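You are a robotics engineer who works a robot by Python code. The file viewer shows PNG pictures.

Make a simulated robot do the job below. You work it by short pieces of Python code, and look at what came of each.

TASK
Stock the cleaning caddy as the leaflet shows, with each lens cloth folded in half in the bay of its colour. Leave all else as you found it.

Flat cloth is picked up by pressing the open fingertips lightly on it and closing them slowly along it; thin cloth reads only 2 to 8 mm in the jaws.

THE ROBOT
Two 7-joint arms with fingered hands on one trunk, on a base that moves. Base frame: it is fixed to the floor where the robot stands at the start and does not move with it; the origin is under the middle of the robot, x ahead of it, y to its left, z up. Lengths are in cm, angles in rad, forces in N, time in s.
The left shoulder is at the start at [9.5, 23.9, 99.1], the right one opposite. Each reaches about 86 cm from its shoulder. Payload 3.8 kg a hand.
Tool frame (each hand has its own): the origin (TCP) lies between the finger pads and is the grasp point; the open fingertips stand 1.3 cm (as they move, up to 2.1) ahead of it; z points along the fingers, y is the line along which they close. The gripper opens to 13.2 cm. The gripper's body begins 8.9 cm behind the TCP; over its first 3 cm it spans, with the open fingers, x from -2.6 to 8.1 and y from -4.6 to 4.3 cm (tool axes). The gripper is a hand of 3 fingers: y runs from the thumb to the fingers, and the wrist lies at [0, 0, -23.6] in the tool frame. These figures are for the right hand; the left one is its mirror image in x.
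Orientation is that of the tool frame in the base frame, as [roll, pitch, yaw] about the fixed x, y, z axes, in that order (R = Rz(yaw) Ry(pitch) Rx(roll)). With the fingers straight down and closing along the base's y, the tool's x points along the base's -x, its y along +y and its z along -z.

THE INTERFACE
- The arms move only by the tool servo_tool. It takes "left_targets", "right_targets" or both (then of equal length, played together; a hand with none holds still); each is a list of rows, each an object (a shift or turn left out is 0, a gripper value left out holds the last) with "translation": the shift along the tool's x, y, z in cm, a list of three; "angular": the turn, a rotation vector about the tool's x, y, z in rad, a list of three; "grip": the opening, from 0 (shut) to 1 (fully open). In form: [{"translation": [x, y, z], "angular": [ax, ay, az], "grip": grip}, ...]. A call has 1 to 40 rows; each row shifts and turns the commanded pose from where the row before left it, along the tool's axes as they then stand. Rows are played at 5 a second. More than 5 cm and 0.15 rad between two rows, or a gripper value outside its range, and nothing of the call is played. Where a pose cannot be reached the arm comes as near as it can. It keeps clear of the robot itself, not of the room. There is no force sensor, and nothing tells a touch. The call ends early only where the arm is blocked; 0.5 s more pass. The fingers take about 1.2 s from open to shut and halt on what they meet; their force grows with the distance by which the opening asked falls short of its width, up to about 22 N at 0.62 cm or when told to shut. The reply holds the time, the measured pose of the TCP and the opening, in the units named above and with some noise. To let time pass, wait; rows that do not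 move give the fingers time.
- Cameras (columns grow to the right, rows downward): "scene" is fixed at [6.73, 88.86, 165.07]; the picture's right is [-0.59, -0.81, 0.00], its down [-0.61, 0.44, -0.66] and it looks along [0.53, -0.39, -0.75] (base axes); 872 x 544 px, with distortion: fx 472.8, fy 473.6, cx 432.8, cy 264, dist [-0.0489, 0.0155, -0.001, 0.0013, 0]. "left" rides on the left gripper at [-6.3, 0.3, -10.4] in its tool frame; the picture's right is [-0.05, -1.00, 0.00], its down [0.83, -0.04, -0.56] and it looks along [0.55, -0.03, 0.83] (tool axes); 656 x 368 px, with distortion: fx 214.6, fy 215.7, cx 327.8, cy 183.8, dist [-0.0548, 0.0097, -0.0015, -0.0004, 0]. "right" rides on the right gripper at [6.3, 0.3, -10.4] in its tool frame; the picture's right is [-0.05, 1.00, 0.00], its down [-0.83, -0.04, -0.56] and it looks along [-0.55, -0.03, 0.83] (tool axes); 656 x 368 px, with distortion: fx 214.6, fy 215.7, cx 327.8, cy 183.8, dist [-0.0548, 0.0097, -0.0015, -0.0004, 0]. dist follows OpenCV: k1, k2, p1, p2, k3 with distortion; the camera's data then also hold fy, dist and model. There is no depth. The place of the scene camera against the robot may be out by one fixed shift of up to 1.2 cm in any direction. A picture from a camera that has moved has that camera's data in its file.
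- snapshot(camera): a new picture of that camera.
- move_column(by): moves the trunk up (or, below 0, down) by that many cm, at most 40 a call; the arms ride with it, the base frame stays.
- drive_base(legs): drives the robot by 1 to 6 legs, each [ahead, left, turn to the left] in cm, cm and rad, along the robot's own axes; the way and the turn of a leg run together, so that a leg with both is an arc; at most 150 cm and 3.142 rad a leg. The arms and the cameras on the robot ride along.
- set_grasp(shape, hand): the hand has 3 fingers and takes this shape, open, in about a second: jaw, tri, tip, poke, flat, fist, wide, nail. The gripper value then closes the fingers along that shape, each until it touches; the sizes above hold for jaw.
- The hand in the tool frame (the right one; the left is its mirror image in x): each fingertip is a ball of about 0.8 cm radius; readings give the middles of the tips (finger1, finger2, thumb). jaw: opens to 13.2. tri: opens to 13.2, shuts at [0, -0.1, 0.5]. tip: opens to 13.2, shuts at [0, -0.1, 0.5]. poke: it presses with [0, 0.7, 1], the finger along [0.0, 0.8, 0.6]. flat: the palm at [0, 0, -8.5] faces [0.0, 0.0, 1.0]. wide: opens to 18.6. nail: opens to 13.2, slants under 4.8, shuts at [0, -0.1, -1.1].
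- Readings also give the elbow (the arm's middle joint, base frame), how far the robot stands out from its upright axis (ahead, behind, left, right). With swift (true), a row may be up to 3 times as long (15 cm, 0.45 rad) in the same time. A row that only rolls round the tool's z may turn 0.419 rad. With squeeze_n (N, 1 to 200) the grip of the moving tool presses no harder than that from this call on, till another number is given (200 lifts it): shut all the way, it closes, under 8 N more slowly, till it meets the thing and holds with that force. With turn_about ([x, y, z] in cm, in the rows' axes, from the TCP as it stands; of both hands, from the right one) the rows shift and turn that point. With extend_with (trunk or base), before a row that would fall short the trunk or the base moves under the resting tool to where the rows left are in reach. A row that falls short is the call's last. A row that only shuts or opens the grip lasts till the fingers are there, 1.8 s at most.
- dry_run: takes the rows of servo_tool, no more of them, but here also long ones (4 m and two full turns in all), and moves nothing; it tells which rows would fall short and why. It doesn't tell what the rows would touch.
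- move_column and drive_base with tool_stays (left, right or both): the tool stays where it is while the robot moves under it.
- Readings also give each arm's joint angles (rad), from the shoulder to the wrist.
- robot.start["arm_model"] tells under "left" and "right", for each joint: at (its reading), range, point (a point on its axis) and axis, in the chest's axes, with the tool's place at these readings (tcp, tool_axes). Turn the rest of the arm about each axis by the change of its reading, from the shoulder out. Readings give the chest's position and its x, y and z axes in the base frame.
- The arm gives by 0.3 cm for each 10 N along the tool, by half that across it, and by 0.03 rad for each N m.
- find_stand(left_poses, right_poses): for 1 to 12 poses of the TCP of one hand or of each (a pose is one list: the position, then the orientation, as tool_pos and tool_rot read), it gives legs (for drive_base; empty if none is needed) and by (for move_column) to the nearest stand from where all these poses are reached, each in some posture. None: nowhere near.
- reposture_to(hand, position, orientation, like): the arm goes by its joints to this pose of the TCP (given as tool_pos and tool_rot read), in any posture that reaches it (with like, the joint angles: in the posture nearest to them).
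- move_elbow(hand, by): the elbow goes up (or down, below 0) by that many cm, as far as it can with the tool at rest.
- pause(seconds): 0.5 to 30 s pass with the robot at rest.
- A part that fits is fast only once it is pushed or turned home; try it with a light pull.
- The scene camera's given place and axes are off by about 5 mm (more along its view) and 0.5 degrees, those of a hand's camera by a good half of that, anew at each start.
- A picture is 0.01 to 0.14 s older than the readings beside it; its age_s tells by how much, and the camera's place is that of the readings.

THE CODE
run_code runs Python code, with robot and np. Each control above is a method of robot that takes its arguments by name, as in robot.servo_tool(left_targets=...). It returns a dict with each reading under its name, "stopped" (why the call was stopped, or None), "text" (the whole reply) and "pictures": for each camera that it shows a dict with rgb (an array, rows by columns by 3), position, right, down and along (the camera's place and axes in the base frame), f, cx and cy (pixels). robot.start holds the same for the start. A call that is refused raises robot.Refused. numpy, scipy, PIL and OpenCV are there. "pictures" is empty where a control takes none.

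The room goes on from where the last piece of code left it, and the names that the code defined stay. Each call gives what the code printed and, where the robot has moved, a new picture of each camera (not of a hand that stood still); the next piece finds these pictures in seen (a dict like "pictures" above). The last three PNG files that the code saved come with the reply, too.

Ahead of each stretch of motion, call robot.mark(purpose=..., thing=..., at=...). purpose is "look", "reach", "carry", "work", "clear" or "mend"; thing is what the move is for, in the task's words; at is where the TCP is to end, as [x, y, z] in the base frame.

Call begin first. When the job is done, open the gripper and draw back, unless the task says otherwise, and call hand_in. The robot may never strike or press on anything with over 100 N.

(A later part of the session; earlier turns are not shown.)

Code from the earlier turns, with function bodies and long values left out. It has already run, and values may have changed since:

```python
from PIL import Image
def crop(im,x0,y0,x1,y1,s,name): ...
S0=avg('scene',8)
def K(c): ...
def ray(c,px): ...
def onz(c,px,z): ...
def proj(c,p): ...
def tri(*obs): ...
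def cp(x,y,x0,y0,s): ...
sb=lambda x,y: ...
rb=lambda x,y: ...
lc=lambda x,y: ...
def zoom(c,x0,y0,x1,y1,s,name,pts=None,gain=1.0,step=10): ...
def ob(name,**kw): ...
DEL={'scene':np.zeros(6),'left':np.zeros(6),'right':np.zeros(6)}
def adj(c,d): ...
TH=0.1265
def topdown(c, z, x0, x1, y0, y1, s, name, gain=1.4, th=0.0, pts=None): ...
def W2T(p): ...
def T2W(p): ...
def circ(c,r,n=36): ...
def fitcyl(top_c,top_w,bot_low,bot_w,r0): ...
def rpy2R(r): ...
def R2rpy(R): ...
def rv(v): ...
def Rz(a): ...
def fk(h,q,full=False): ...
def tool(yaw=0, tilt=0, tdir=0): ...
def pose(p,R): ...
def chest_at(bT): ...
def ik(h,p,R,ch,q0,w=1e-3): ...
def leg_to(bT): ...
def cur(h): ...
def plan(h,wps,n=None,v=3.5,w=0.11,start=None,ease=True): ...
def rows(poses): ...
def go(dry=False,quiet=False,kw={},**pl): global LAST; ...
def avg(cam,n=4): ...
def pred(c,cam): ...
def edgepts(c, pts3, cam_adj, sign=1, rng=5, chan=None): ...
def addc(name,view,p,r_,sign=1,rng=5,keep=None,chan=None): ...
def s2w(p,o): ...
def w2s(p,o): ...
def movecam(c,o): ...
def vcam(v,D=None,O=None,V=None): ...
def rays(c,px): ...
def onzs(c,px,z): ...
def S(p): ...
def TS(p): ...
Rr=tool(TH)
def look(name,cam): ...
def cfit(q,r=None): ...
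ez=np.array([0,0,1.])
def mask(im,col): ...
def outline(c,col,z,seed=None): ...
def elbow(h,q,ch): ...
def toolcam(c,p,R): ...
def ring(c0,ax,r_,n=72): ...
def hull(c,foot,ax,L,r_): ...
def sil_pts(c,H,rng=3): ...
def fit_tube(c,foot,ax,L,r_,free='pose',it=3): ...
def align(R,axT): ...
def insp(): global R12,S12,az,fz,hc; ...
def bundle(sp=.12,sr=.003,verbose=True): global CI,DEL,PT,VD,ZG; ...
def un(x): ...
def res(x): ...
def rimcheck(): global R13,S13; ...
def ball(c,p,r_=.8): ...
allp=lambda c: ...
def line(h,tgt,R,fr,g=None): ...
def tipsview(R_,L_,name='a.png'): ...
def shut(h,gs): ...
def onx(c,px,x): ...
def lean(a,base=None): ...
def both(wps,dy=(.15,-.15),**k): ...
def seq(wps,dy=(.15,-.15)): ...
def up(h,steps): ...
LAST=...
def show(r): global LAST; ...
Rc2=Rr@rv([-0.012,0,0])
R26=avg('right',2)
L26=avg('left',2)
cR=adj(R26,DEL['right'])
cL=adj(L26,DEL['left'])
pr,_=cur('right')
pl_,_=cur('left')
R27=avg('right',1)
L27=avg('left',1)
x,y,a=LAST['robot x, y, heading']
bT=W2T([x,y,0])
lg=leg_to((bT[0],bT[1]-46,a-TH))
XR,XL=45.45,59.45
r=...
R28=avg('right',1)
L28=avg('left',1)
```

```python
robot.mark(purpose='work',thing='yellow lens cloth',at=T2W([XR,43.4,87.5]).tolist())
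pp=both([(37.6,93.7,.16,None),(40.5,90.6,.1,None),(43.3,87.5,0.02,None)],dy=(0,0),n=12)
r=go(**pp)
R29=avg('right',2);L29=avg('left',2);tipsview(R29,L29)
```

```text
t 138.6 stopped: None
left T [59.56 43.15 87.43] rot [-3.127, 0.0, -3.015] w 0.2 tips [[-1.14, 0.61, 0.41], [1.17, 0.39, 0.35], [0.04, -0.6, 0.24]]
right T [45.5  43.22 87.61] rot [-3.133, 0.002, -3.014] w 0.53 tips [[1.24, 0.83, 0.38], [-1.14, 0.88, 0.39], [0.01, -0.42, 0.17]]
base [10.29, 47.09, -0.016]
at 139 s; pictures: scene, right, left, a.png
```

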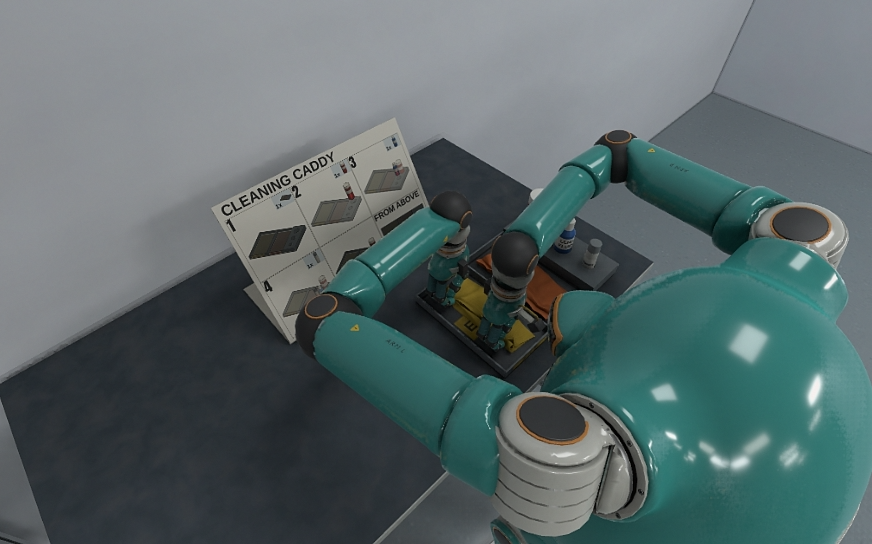

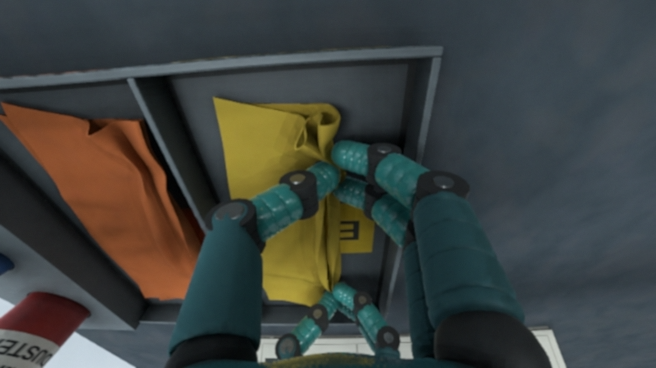

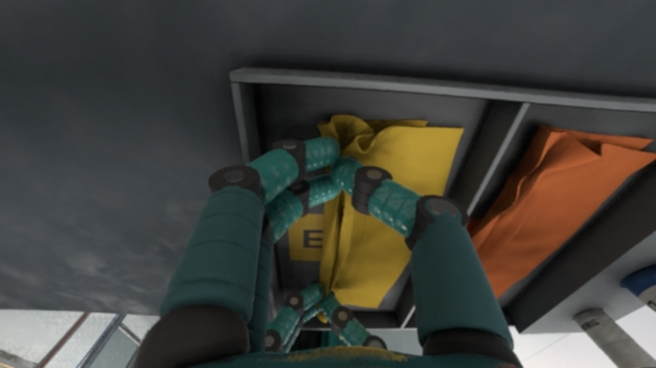

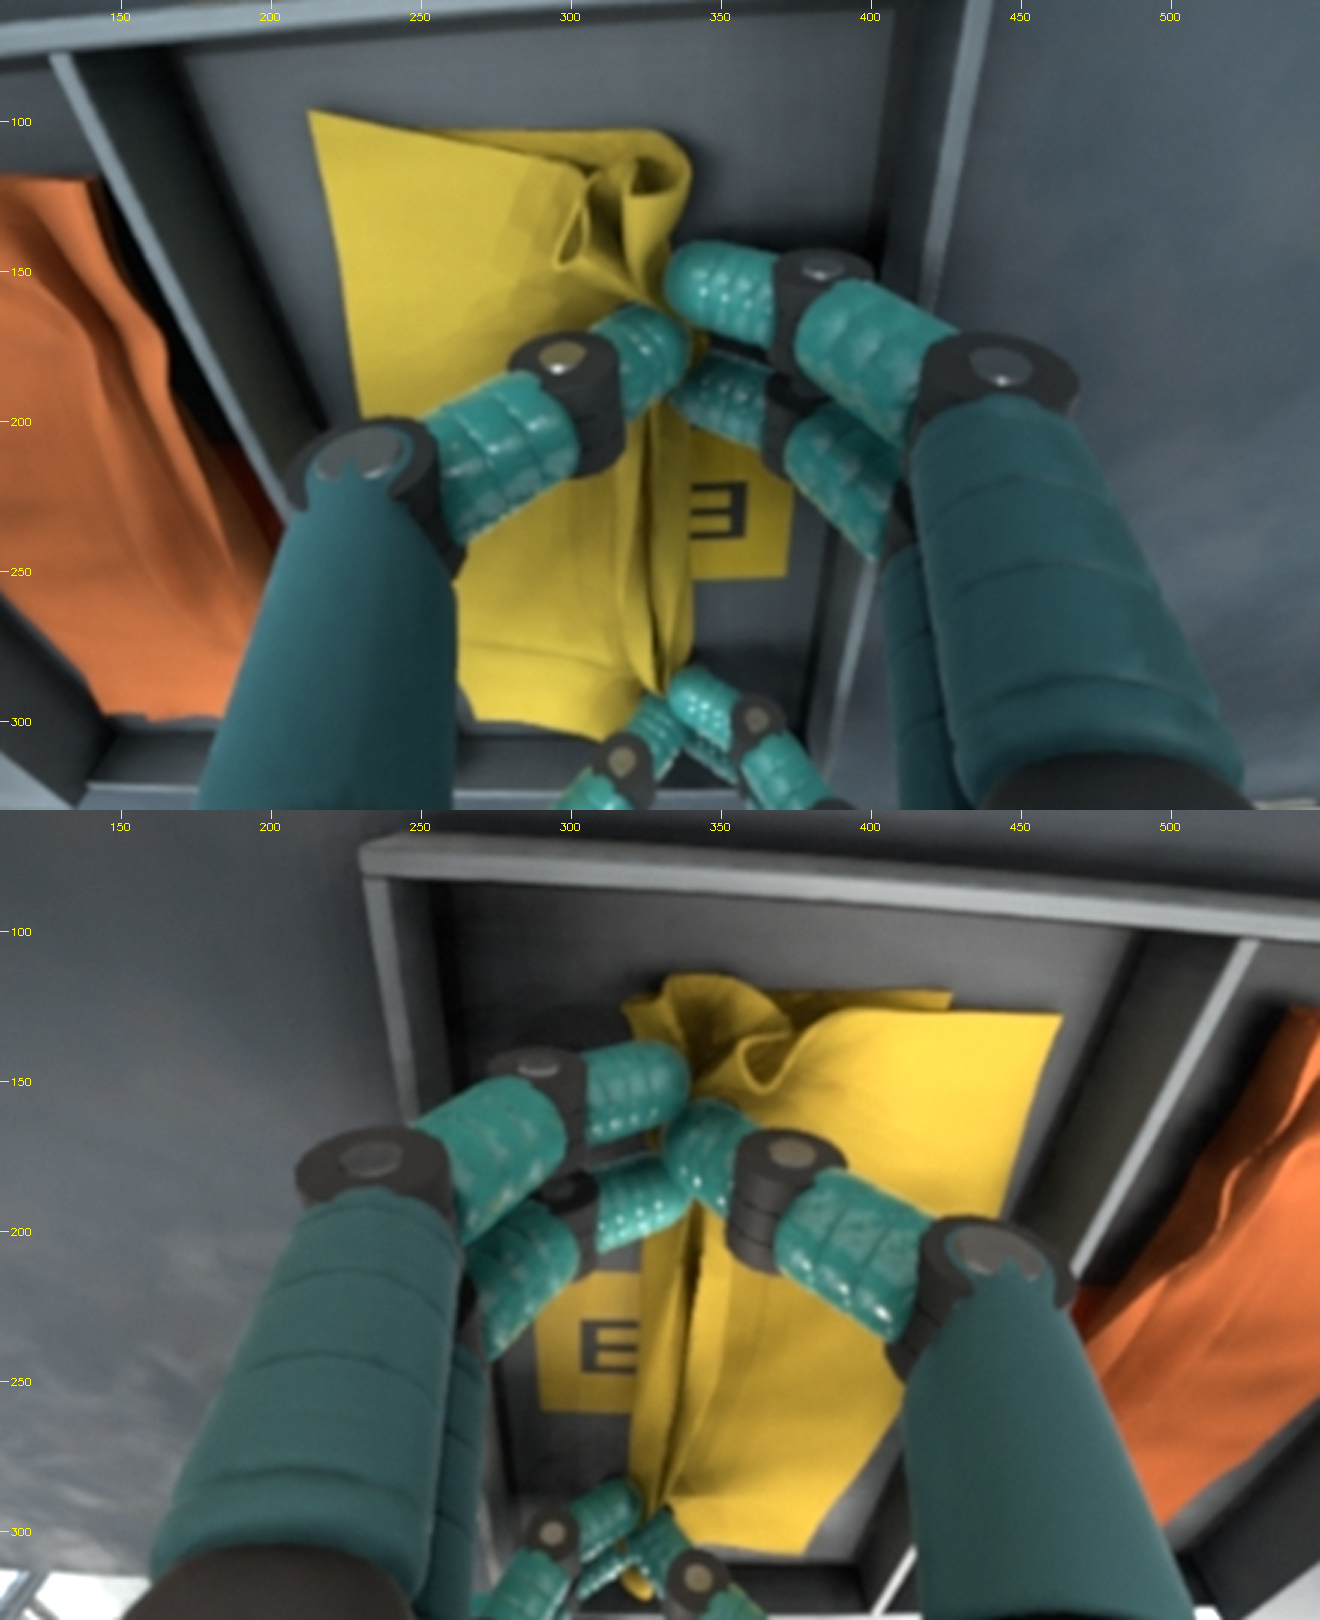

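```python
robot.mark(purpose='clear',thing='yellow lens cloth',at=T2W([XR,44.5,92]).tolist())
pp=seq([(43.6,87.45,.0,0),(43.95,87.45,0,0),(44.0,87.5,.0,.08),(44.1,87.6,.0,.14),(44.2,87.8,0,.18),(44.3,88.0,0,.18),(44.5,88.6,0,.18),(44.6,89.6,0,.18),(44.6,91,0,.18),(44.6,92,0,.18)],dy=(0,0))
r=go(**pp)
R30=avg('right',3);L30=avg('left',3);tipsview(R30,L30)
```

```text
t 142.2 stopped: None
left T [59.28 44.64 91.99] rot [3.125, -0.002, -3.013] w 2.34 tips [[-1.13, 1.96, 0.56], [1.19, 1.99, 0.46], [-0.03, -2.13, 0.4]]
right T [45.41 44.66 92.11] rot [3.124, 0.001, -3.015] w 2.25 tips [[1.21, 2.01, 0.42], [-1.24, 1.94, 0.57], [0.0, -2.07, 0.47]]
base [10.29, 47.09, -0.016]
at 142 s; pictures: scene, right, left, a.png
```

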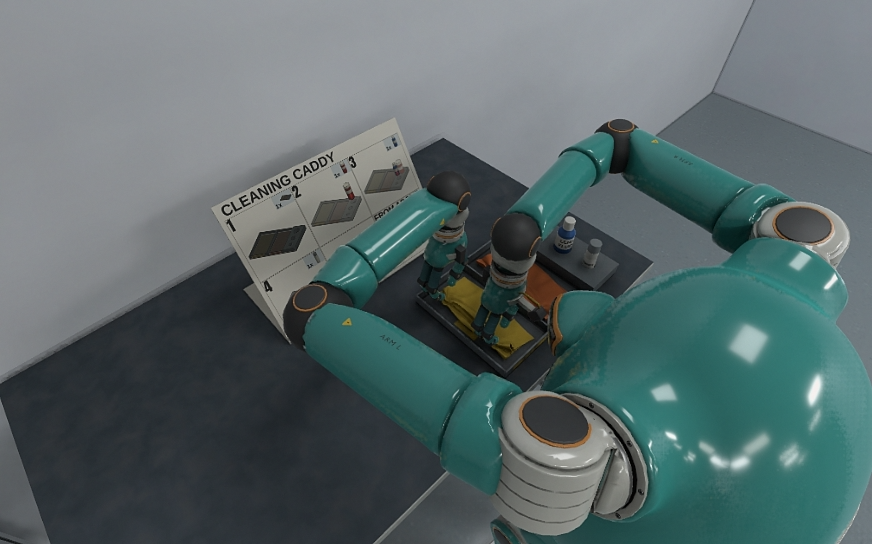

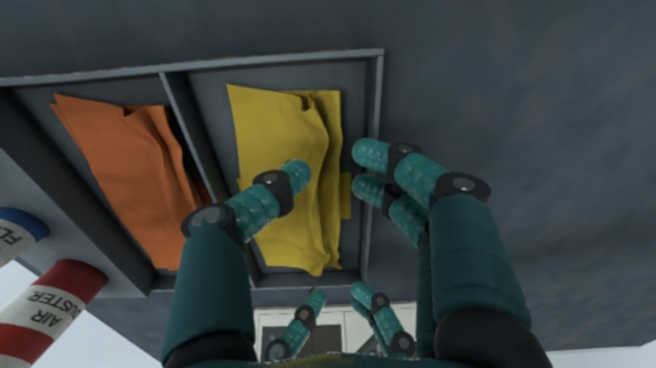

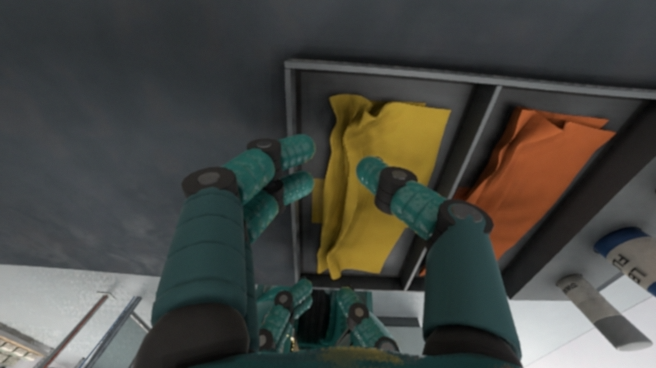

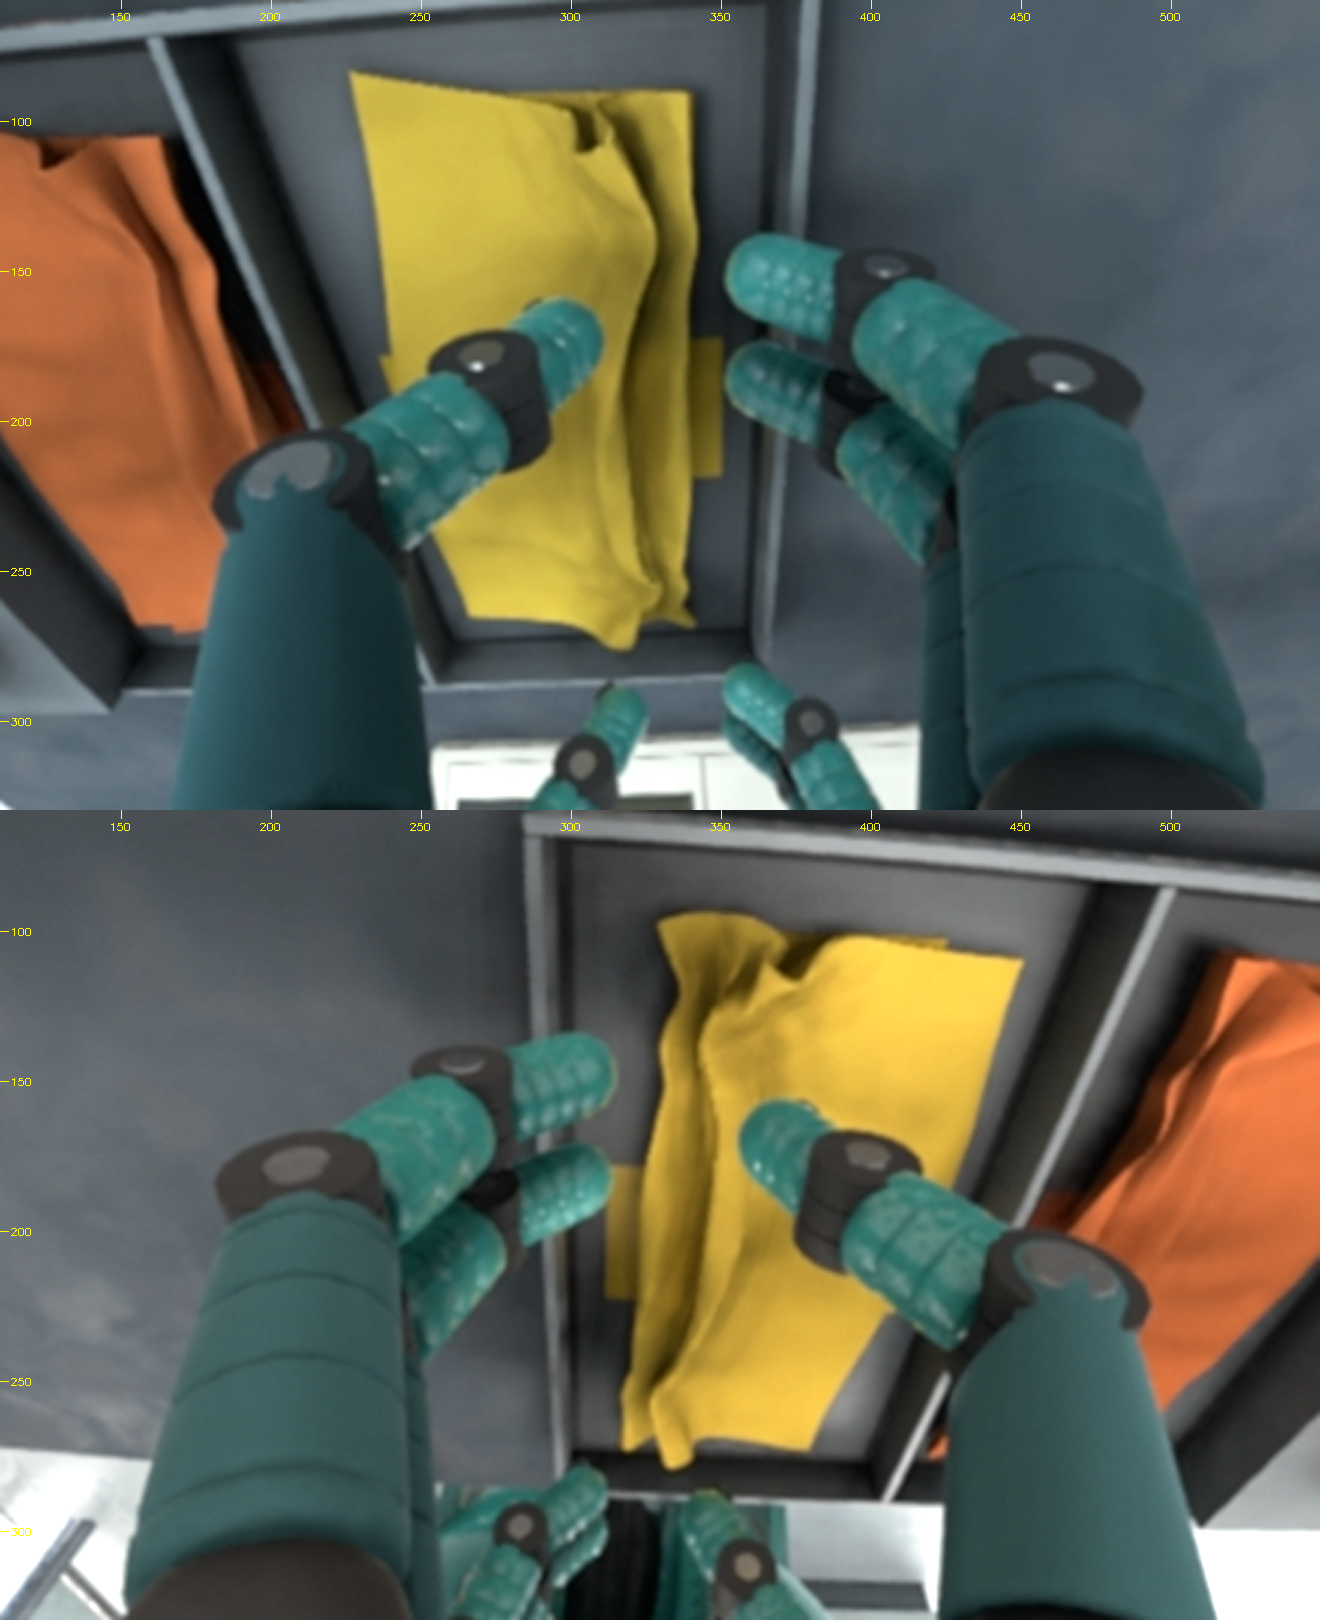

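```python
cR=adj(R30,DEL['right']);cL=adj(L30,DEL['left'])
for n,a,b in(('near top',(226.3,83),(379.5,272.7)),('far top',(265.7,264.7),(451,109)),('near fold',(340,90),(317.7,273)),('far fold',(342,268.5),(328.5,96.5)),('far hump',(317,276),(374,116)),('near hump',(306,110.5),(335.5,279)),('bump',(329,139),(327,257)),('bump far',(329,255),(343,138))):
    p,e=tri((cR,a),(cL,b)); print(n,W2T(p),e)
print('far bottom',W2T(onz(cL,(425.7,102.3),85.8)))
a=topdown(cR,85.9,37,66,20,52,20,None,th=TH);b=topdown(cL,85.9,37,66,20,52,20,None,th=TH,gain=1.6)
Image.fromarray(np.hstack([a,b])).save('a.png')
S30=avg('scene');zoom(S30,410,240,560,380,8,'b.png',gain=1.4)
```

```text
near top [41.09 37.41 85.99] [0.09, 0.09]
far top [61.85 35.75 85.79] [0.04, 0.04]
near fold [41.89 45.42 86.99] [0.08, 0.08]
far fold [62.25 45.26 86.48] [0.06, 0.06]
far hump [61.47 42.18 87.89] [0.17, 0.17]
near hump [42.79 43.21 88.25] [0.02, 0.02]
bump [45.29 44.48 87.14] [0.1, 0.1]
bump far [59.28 43.88 86.69] [0.01, 0.01]
far bottom [62.19 37.82 85.8 ]
at 142 s; pictures: a.png, b.png
```

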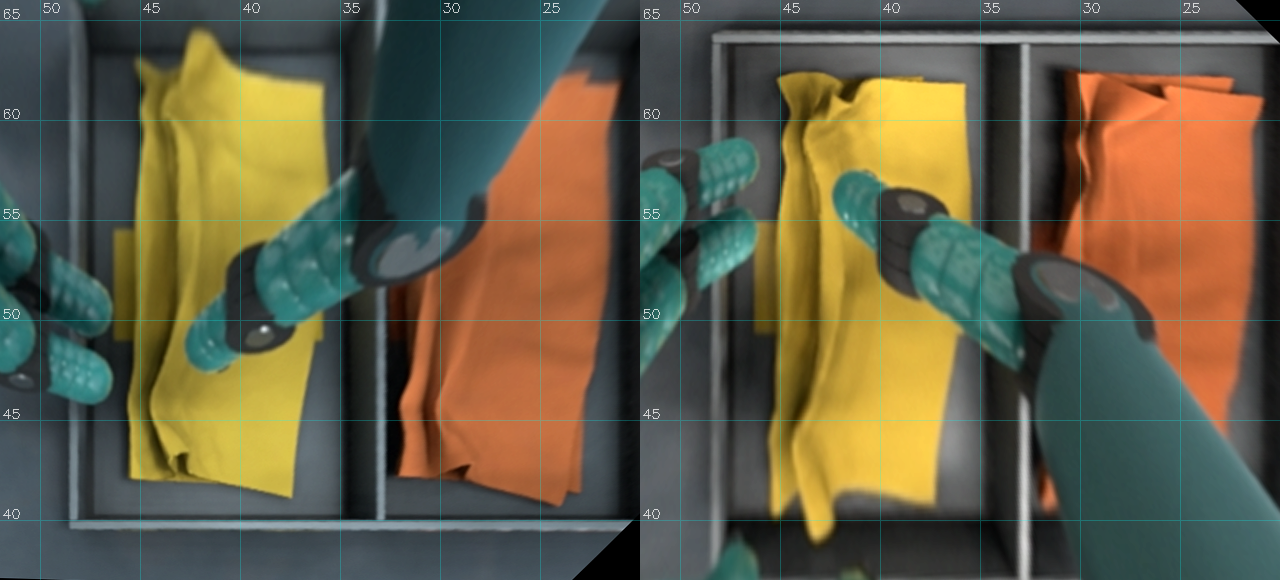

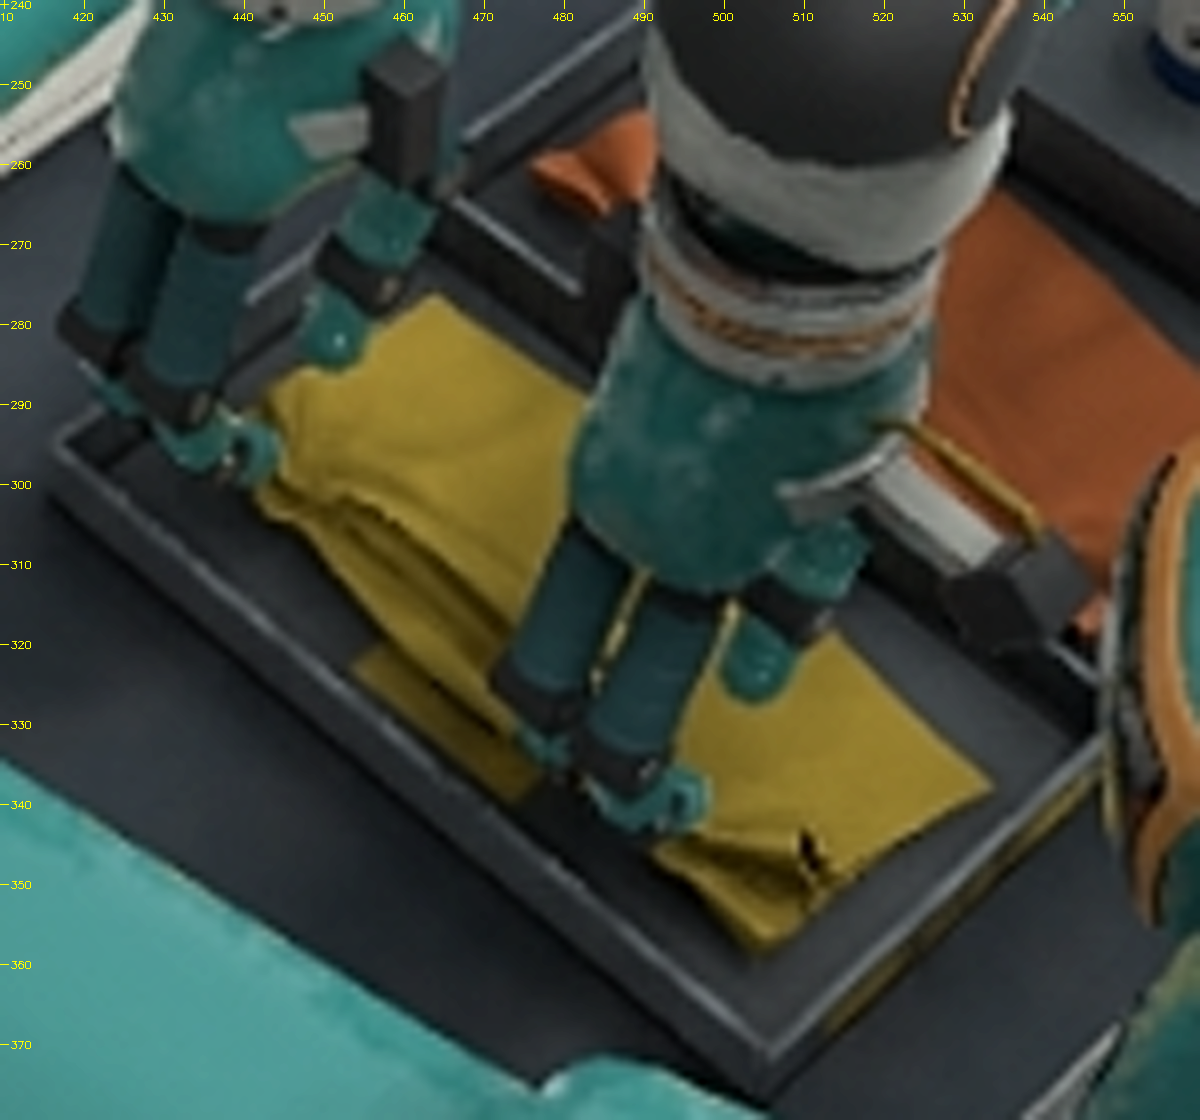

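```python
robot.mark(purpose='work',thing='yellow lens cloth',at=T2W([59.6,42.4,87.5]).tolist())
pl=plan('left',[(T2W([59.5,41.0,90.6]),Rr,0.0),(T2W([59.6,39.4,88.3]),Rr,0.0),(T2W([59.6,39.8,87.55]),Rr,0.0)],n=7)
pl+=[(T2W([59.6,y,87.5]),Rr,0.0) for y in(40.3,40.9,41.5,42.0,42.4)]
r=go(left=pl)
R31=avg('right',2);L31=avg('left',2);tipsview(R31,L31)
```

```text
t 145.0 stopped: None
left T [59.54 42.29 87.54] rot [-3.14, 0.005, -3.013] w 0.0 tips [[-1.22, 0.24, 0.33], [1.15, 0.18, 0.45], [0.02, -0.12, 0.23]]
right T [45.39 44.67 92.07] rot [3.126, 0.001, -3.016] w 2.25 tips [[1.21, 2.01, 0.42], [-1.24, 1.94, 0.57], [0.0, -2.07, 0.47]]
base [10.29, 47.09, -0.016]
at 145 s; pictures: scene, left, a.png
```

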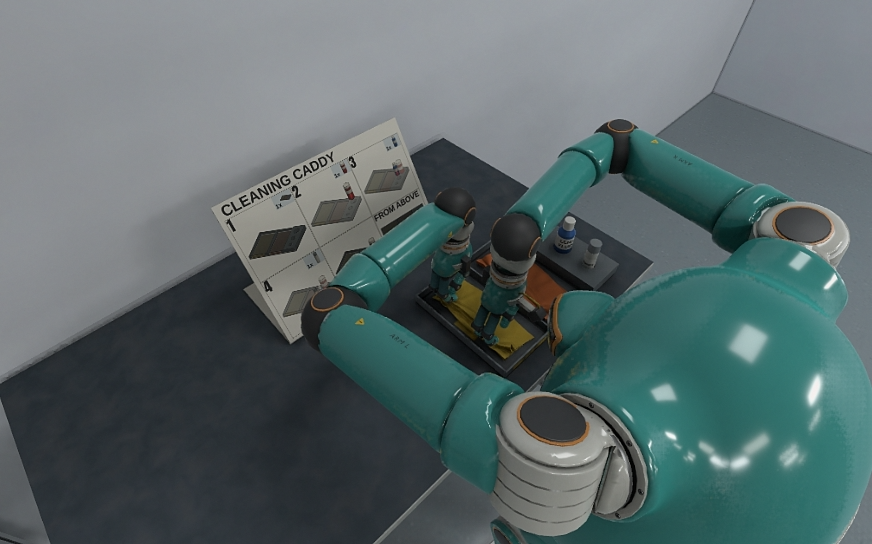

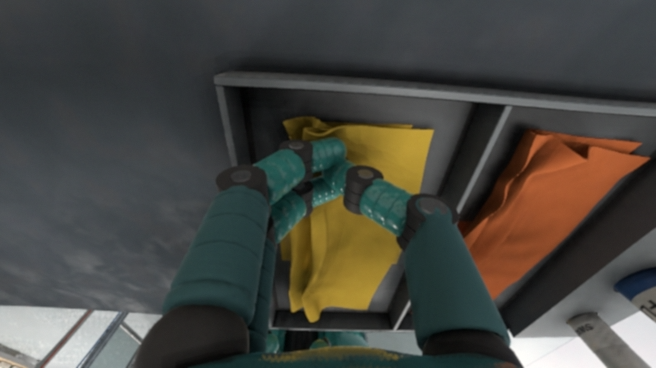

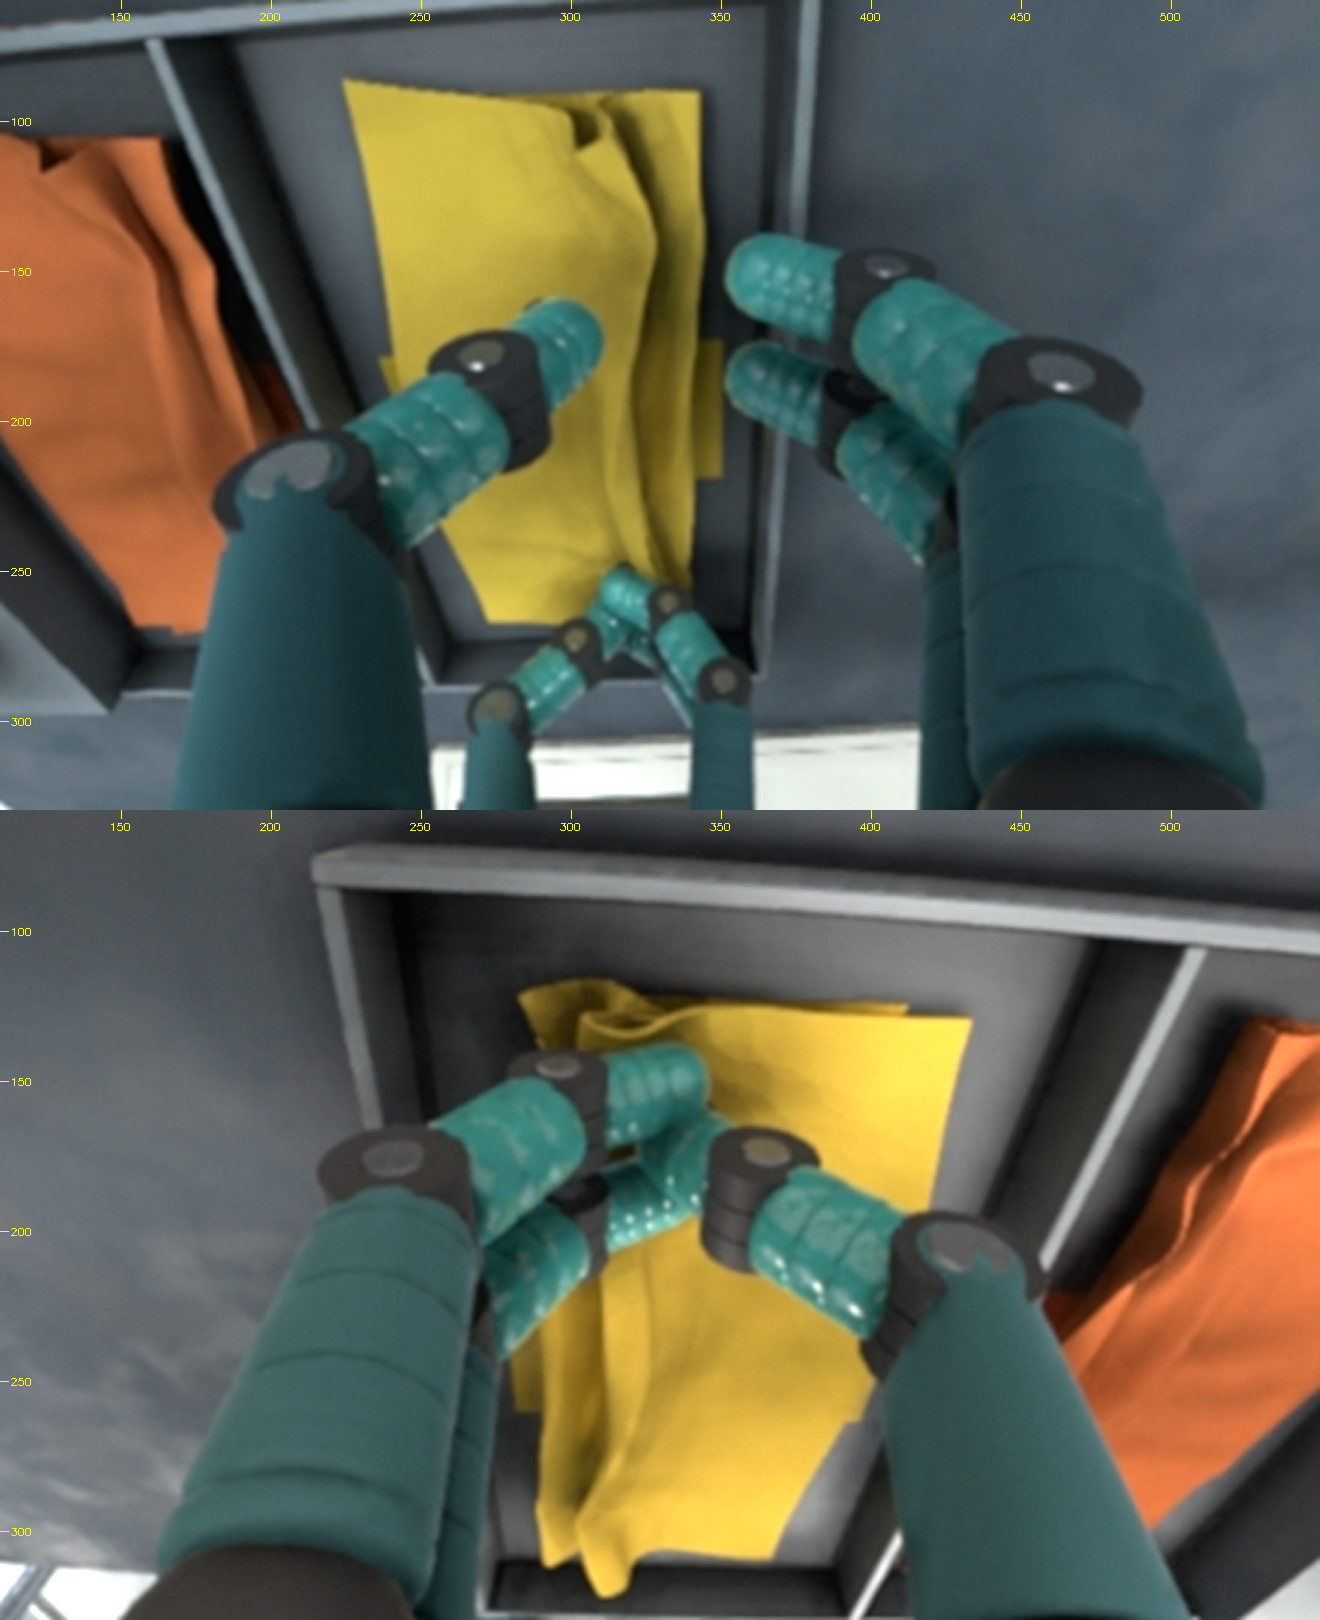

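```python
p0,R0_=cur('left')
pl=[(p0,R0_,0.0)]+[(T2W([59.6,y,z]),Rr,0.0) for y,z in((42.7,87.5),(43.05,87.5),(43.3,87.65),(43.4,88.4),(43.4,89.8),(43.4,91.2),(43.4,92))]
r=go(left=pl)
R32=avg('right',3);L32=avg('left',3);tipsview(R32,L32)
cR=adj(R32,DEL['right']);cL=adj(L32,DEL['left'])
a=topdown(cR,85.9,37,66,20,52,20,None,th=TH);b=topdown(cL,85.9,37,66,20,52,20,None,th=TH,gain=1.6)
Image.fromarray(np.hstack([a,b])).save('b.png')
```

```text
t 146.8 stopped: None
left T [59.83 43.48 92.09] rot [3.136, -0.002, -3.013] w 0.0 tips [[-1.22, 0.24, 0.33], [1.15, 0.18, 0.45], [0.02, -0.12, 0.23]]
right T [45.38 44.67 92.07] rot [3.126, 0.001, -3.016] w 2.25 tips [[1.21, 2.01, 0.42], [-1.24, 1.94, 0.57], [0.0, -2.07, 0.47]]
base [10.29, 47.09, -0.016]
at 147 s; pictures: scene, left, a.png, b.png
```

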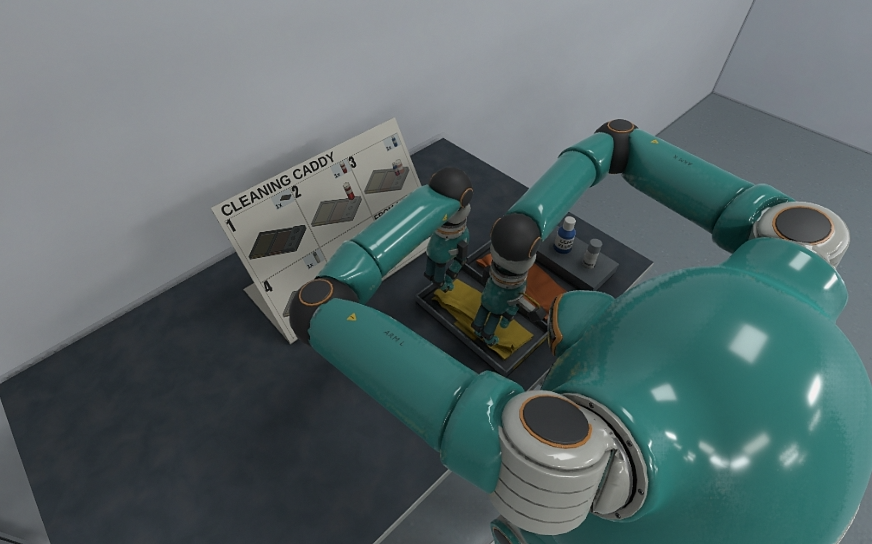

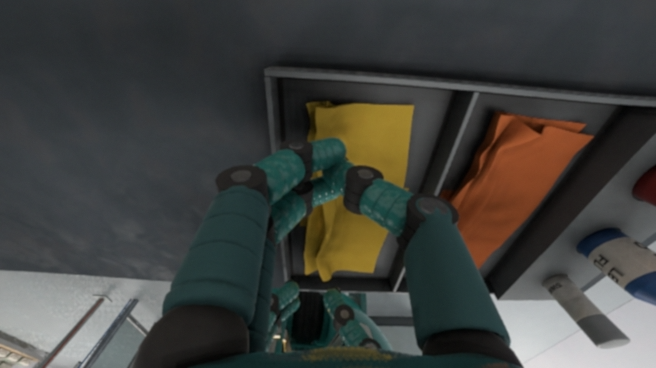

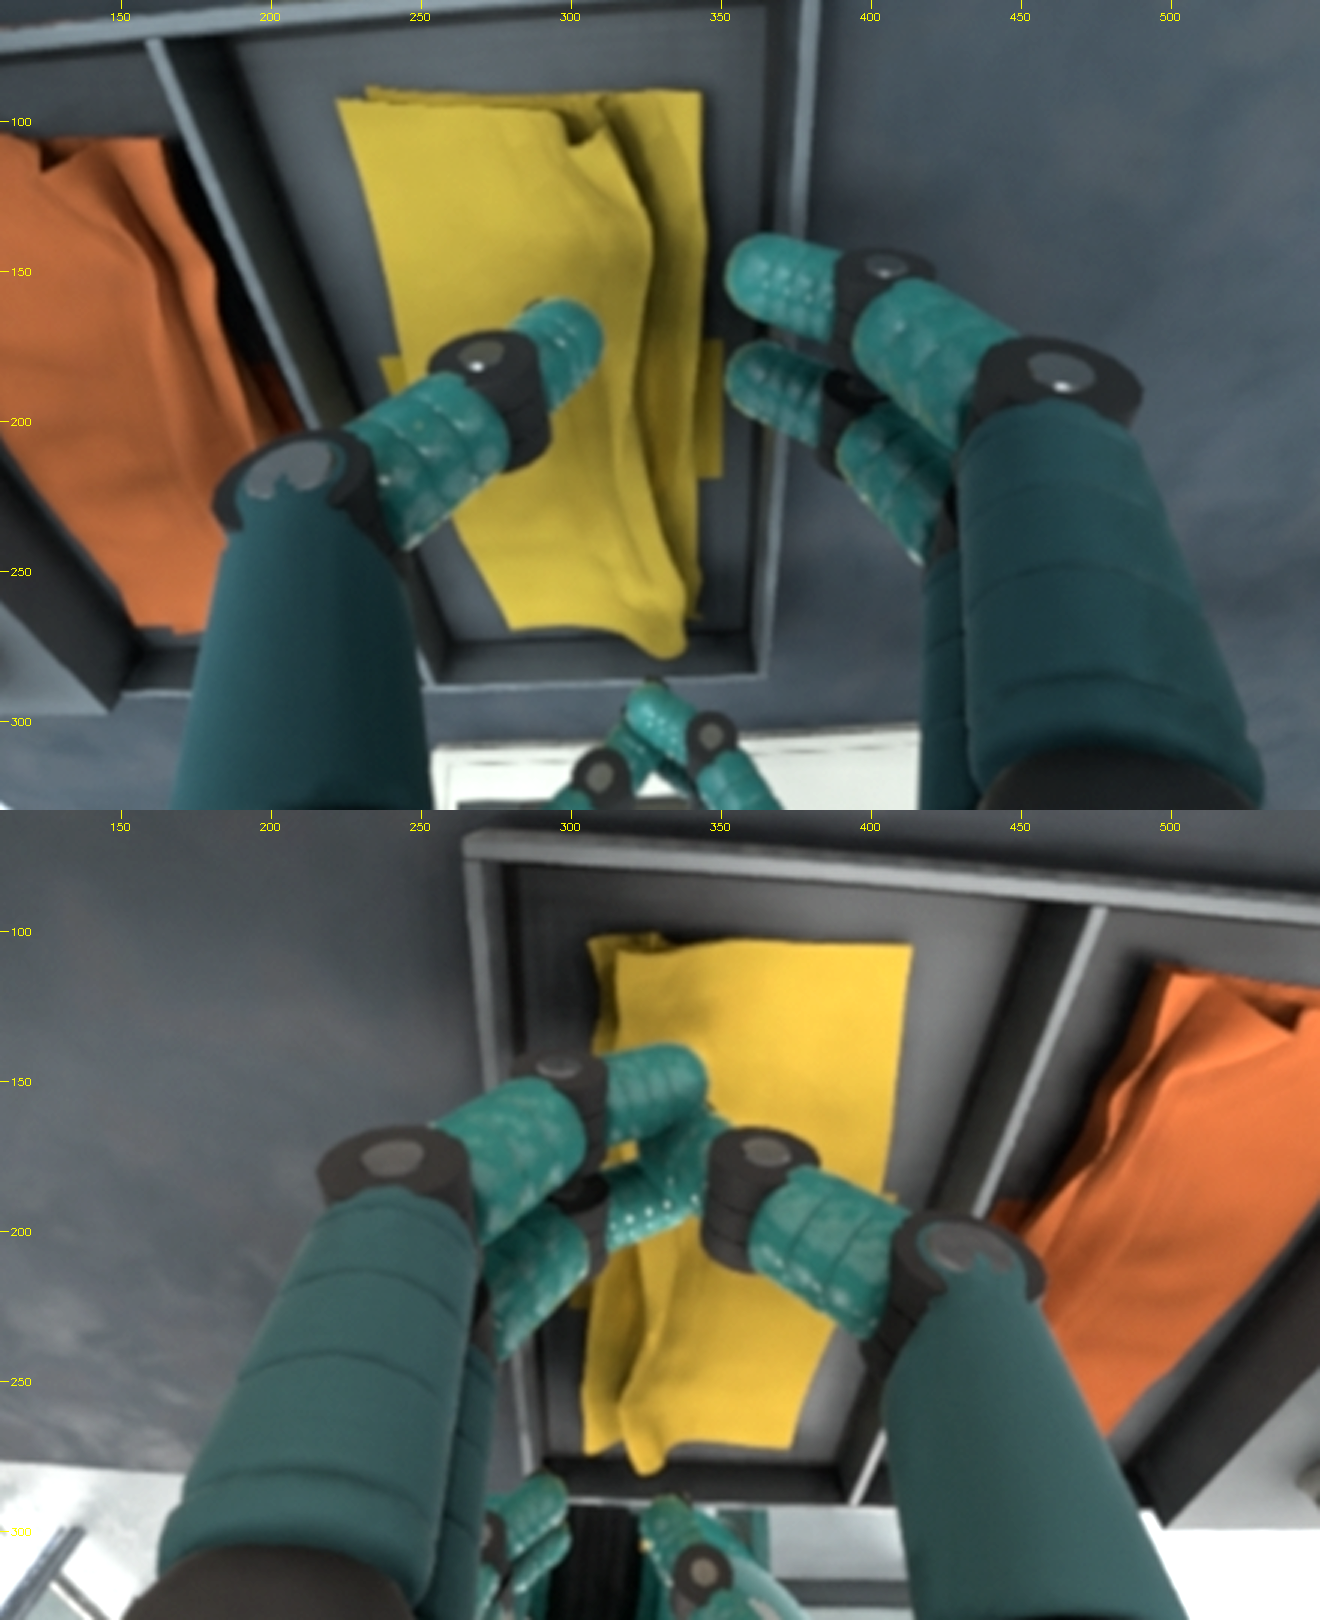

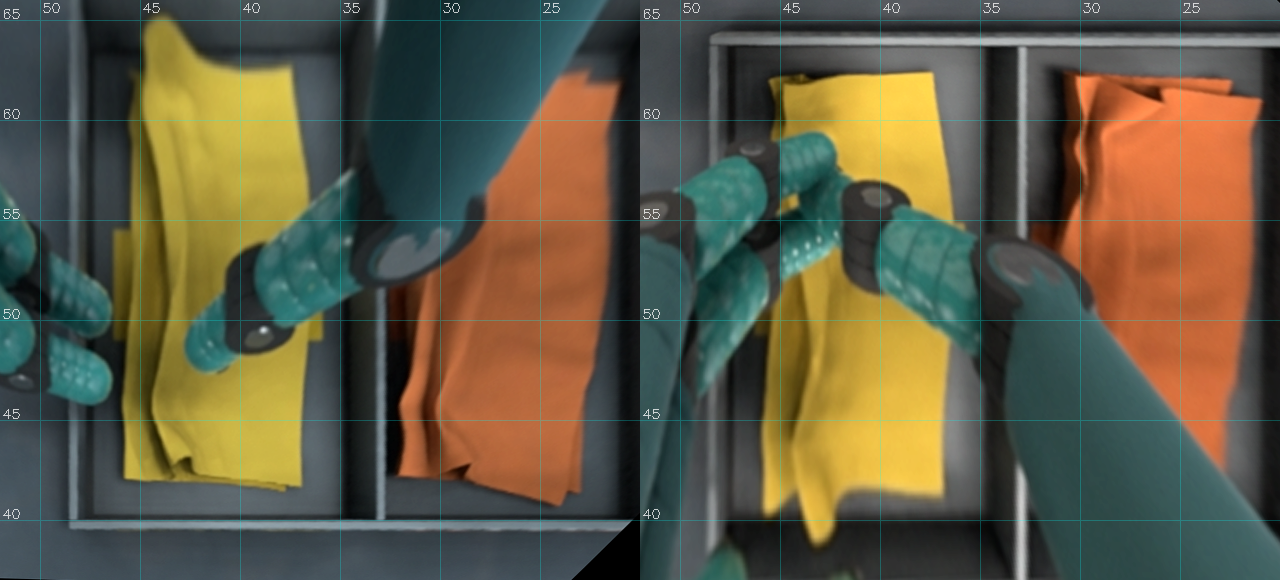

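```python
tr=T2W([42,35,107]);tl=T2W([48,72,106])
robot.mark(purpose='clear',thing='cleaning caddy',at=tr.tolist())
b_=plan('left',[(T2W([59,47,97]),Rr,.4),(tl,Rr,1.0)],v=3.4)
a_=plan('right',[(T2W([44.5,43,98]),Rr,.5),(tr,Rr,1.0)],n=len(b_)-1)
go(dry=True,right=a_,left=b_); r=go(right=a_,left=b_)
S33=avg('scene',6);R33=avg('right',3)
zoom(S33,400,170,640,390,5,'a.png',gain=1.4,step=50)
cR=adj(R33,DEL['right']); topdown(cR,85.9,35,68,5,52,22,'b.png',th=TH)
d=np.abs(S33['rgb'].astype(int)-S0['rgb'].astype(int)).max(2); Image.fromarray(np.clip(d*4,0,255).astype(np.uint8)).save('c.png')
```

```text
every row is in reach
left fingertips at the last pose, as now bent (base frame): [[39.7, 78.0, 105.5], [37.4, 77.7, 105.4], [38.6, 77.5, 105.6]]
right fingertips at the last pose, as now bent (base frame): [[35.8, 41.9, 106.5], [38.2, 42.2, 106.4], [37.5, 37.9, 106.5]]
t 149.8 stopped: None
left T [ 48.04  71.93 105.81] rot [-3.134, 0.002, -3.02] w 12.51 tips [[-1.29, 6.93, 0.57], [1.21, 6.9, 0.66], [0.01, -7.39, 0.47]]
right T [ 41.94  34.94 106.88] rot [-3.141, 0.0, -3.015] w 13.16 tips [[1.24, 7.36, 0.5], [-1.23, 7.37, 0.47], [0.04, -7.28, 0.54]]
base [10.29, 47.09, -0.016]
at 150 s; pictures: scene, right, left, a.png, b.png, c.png
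```

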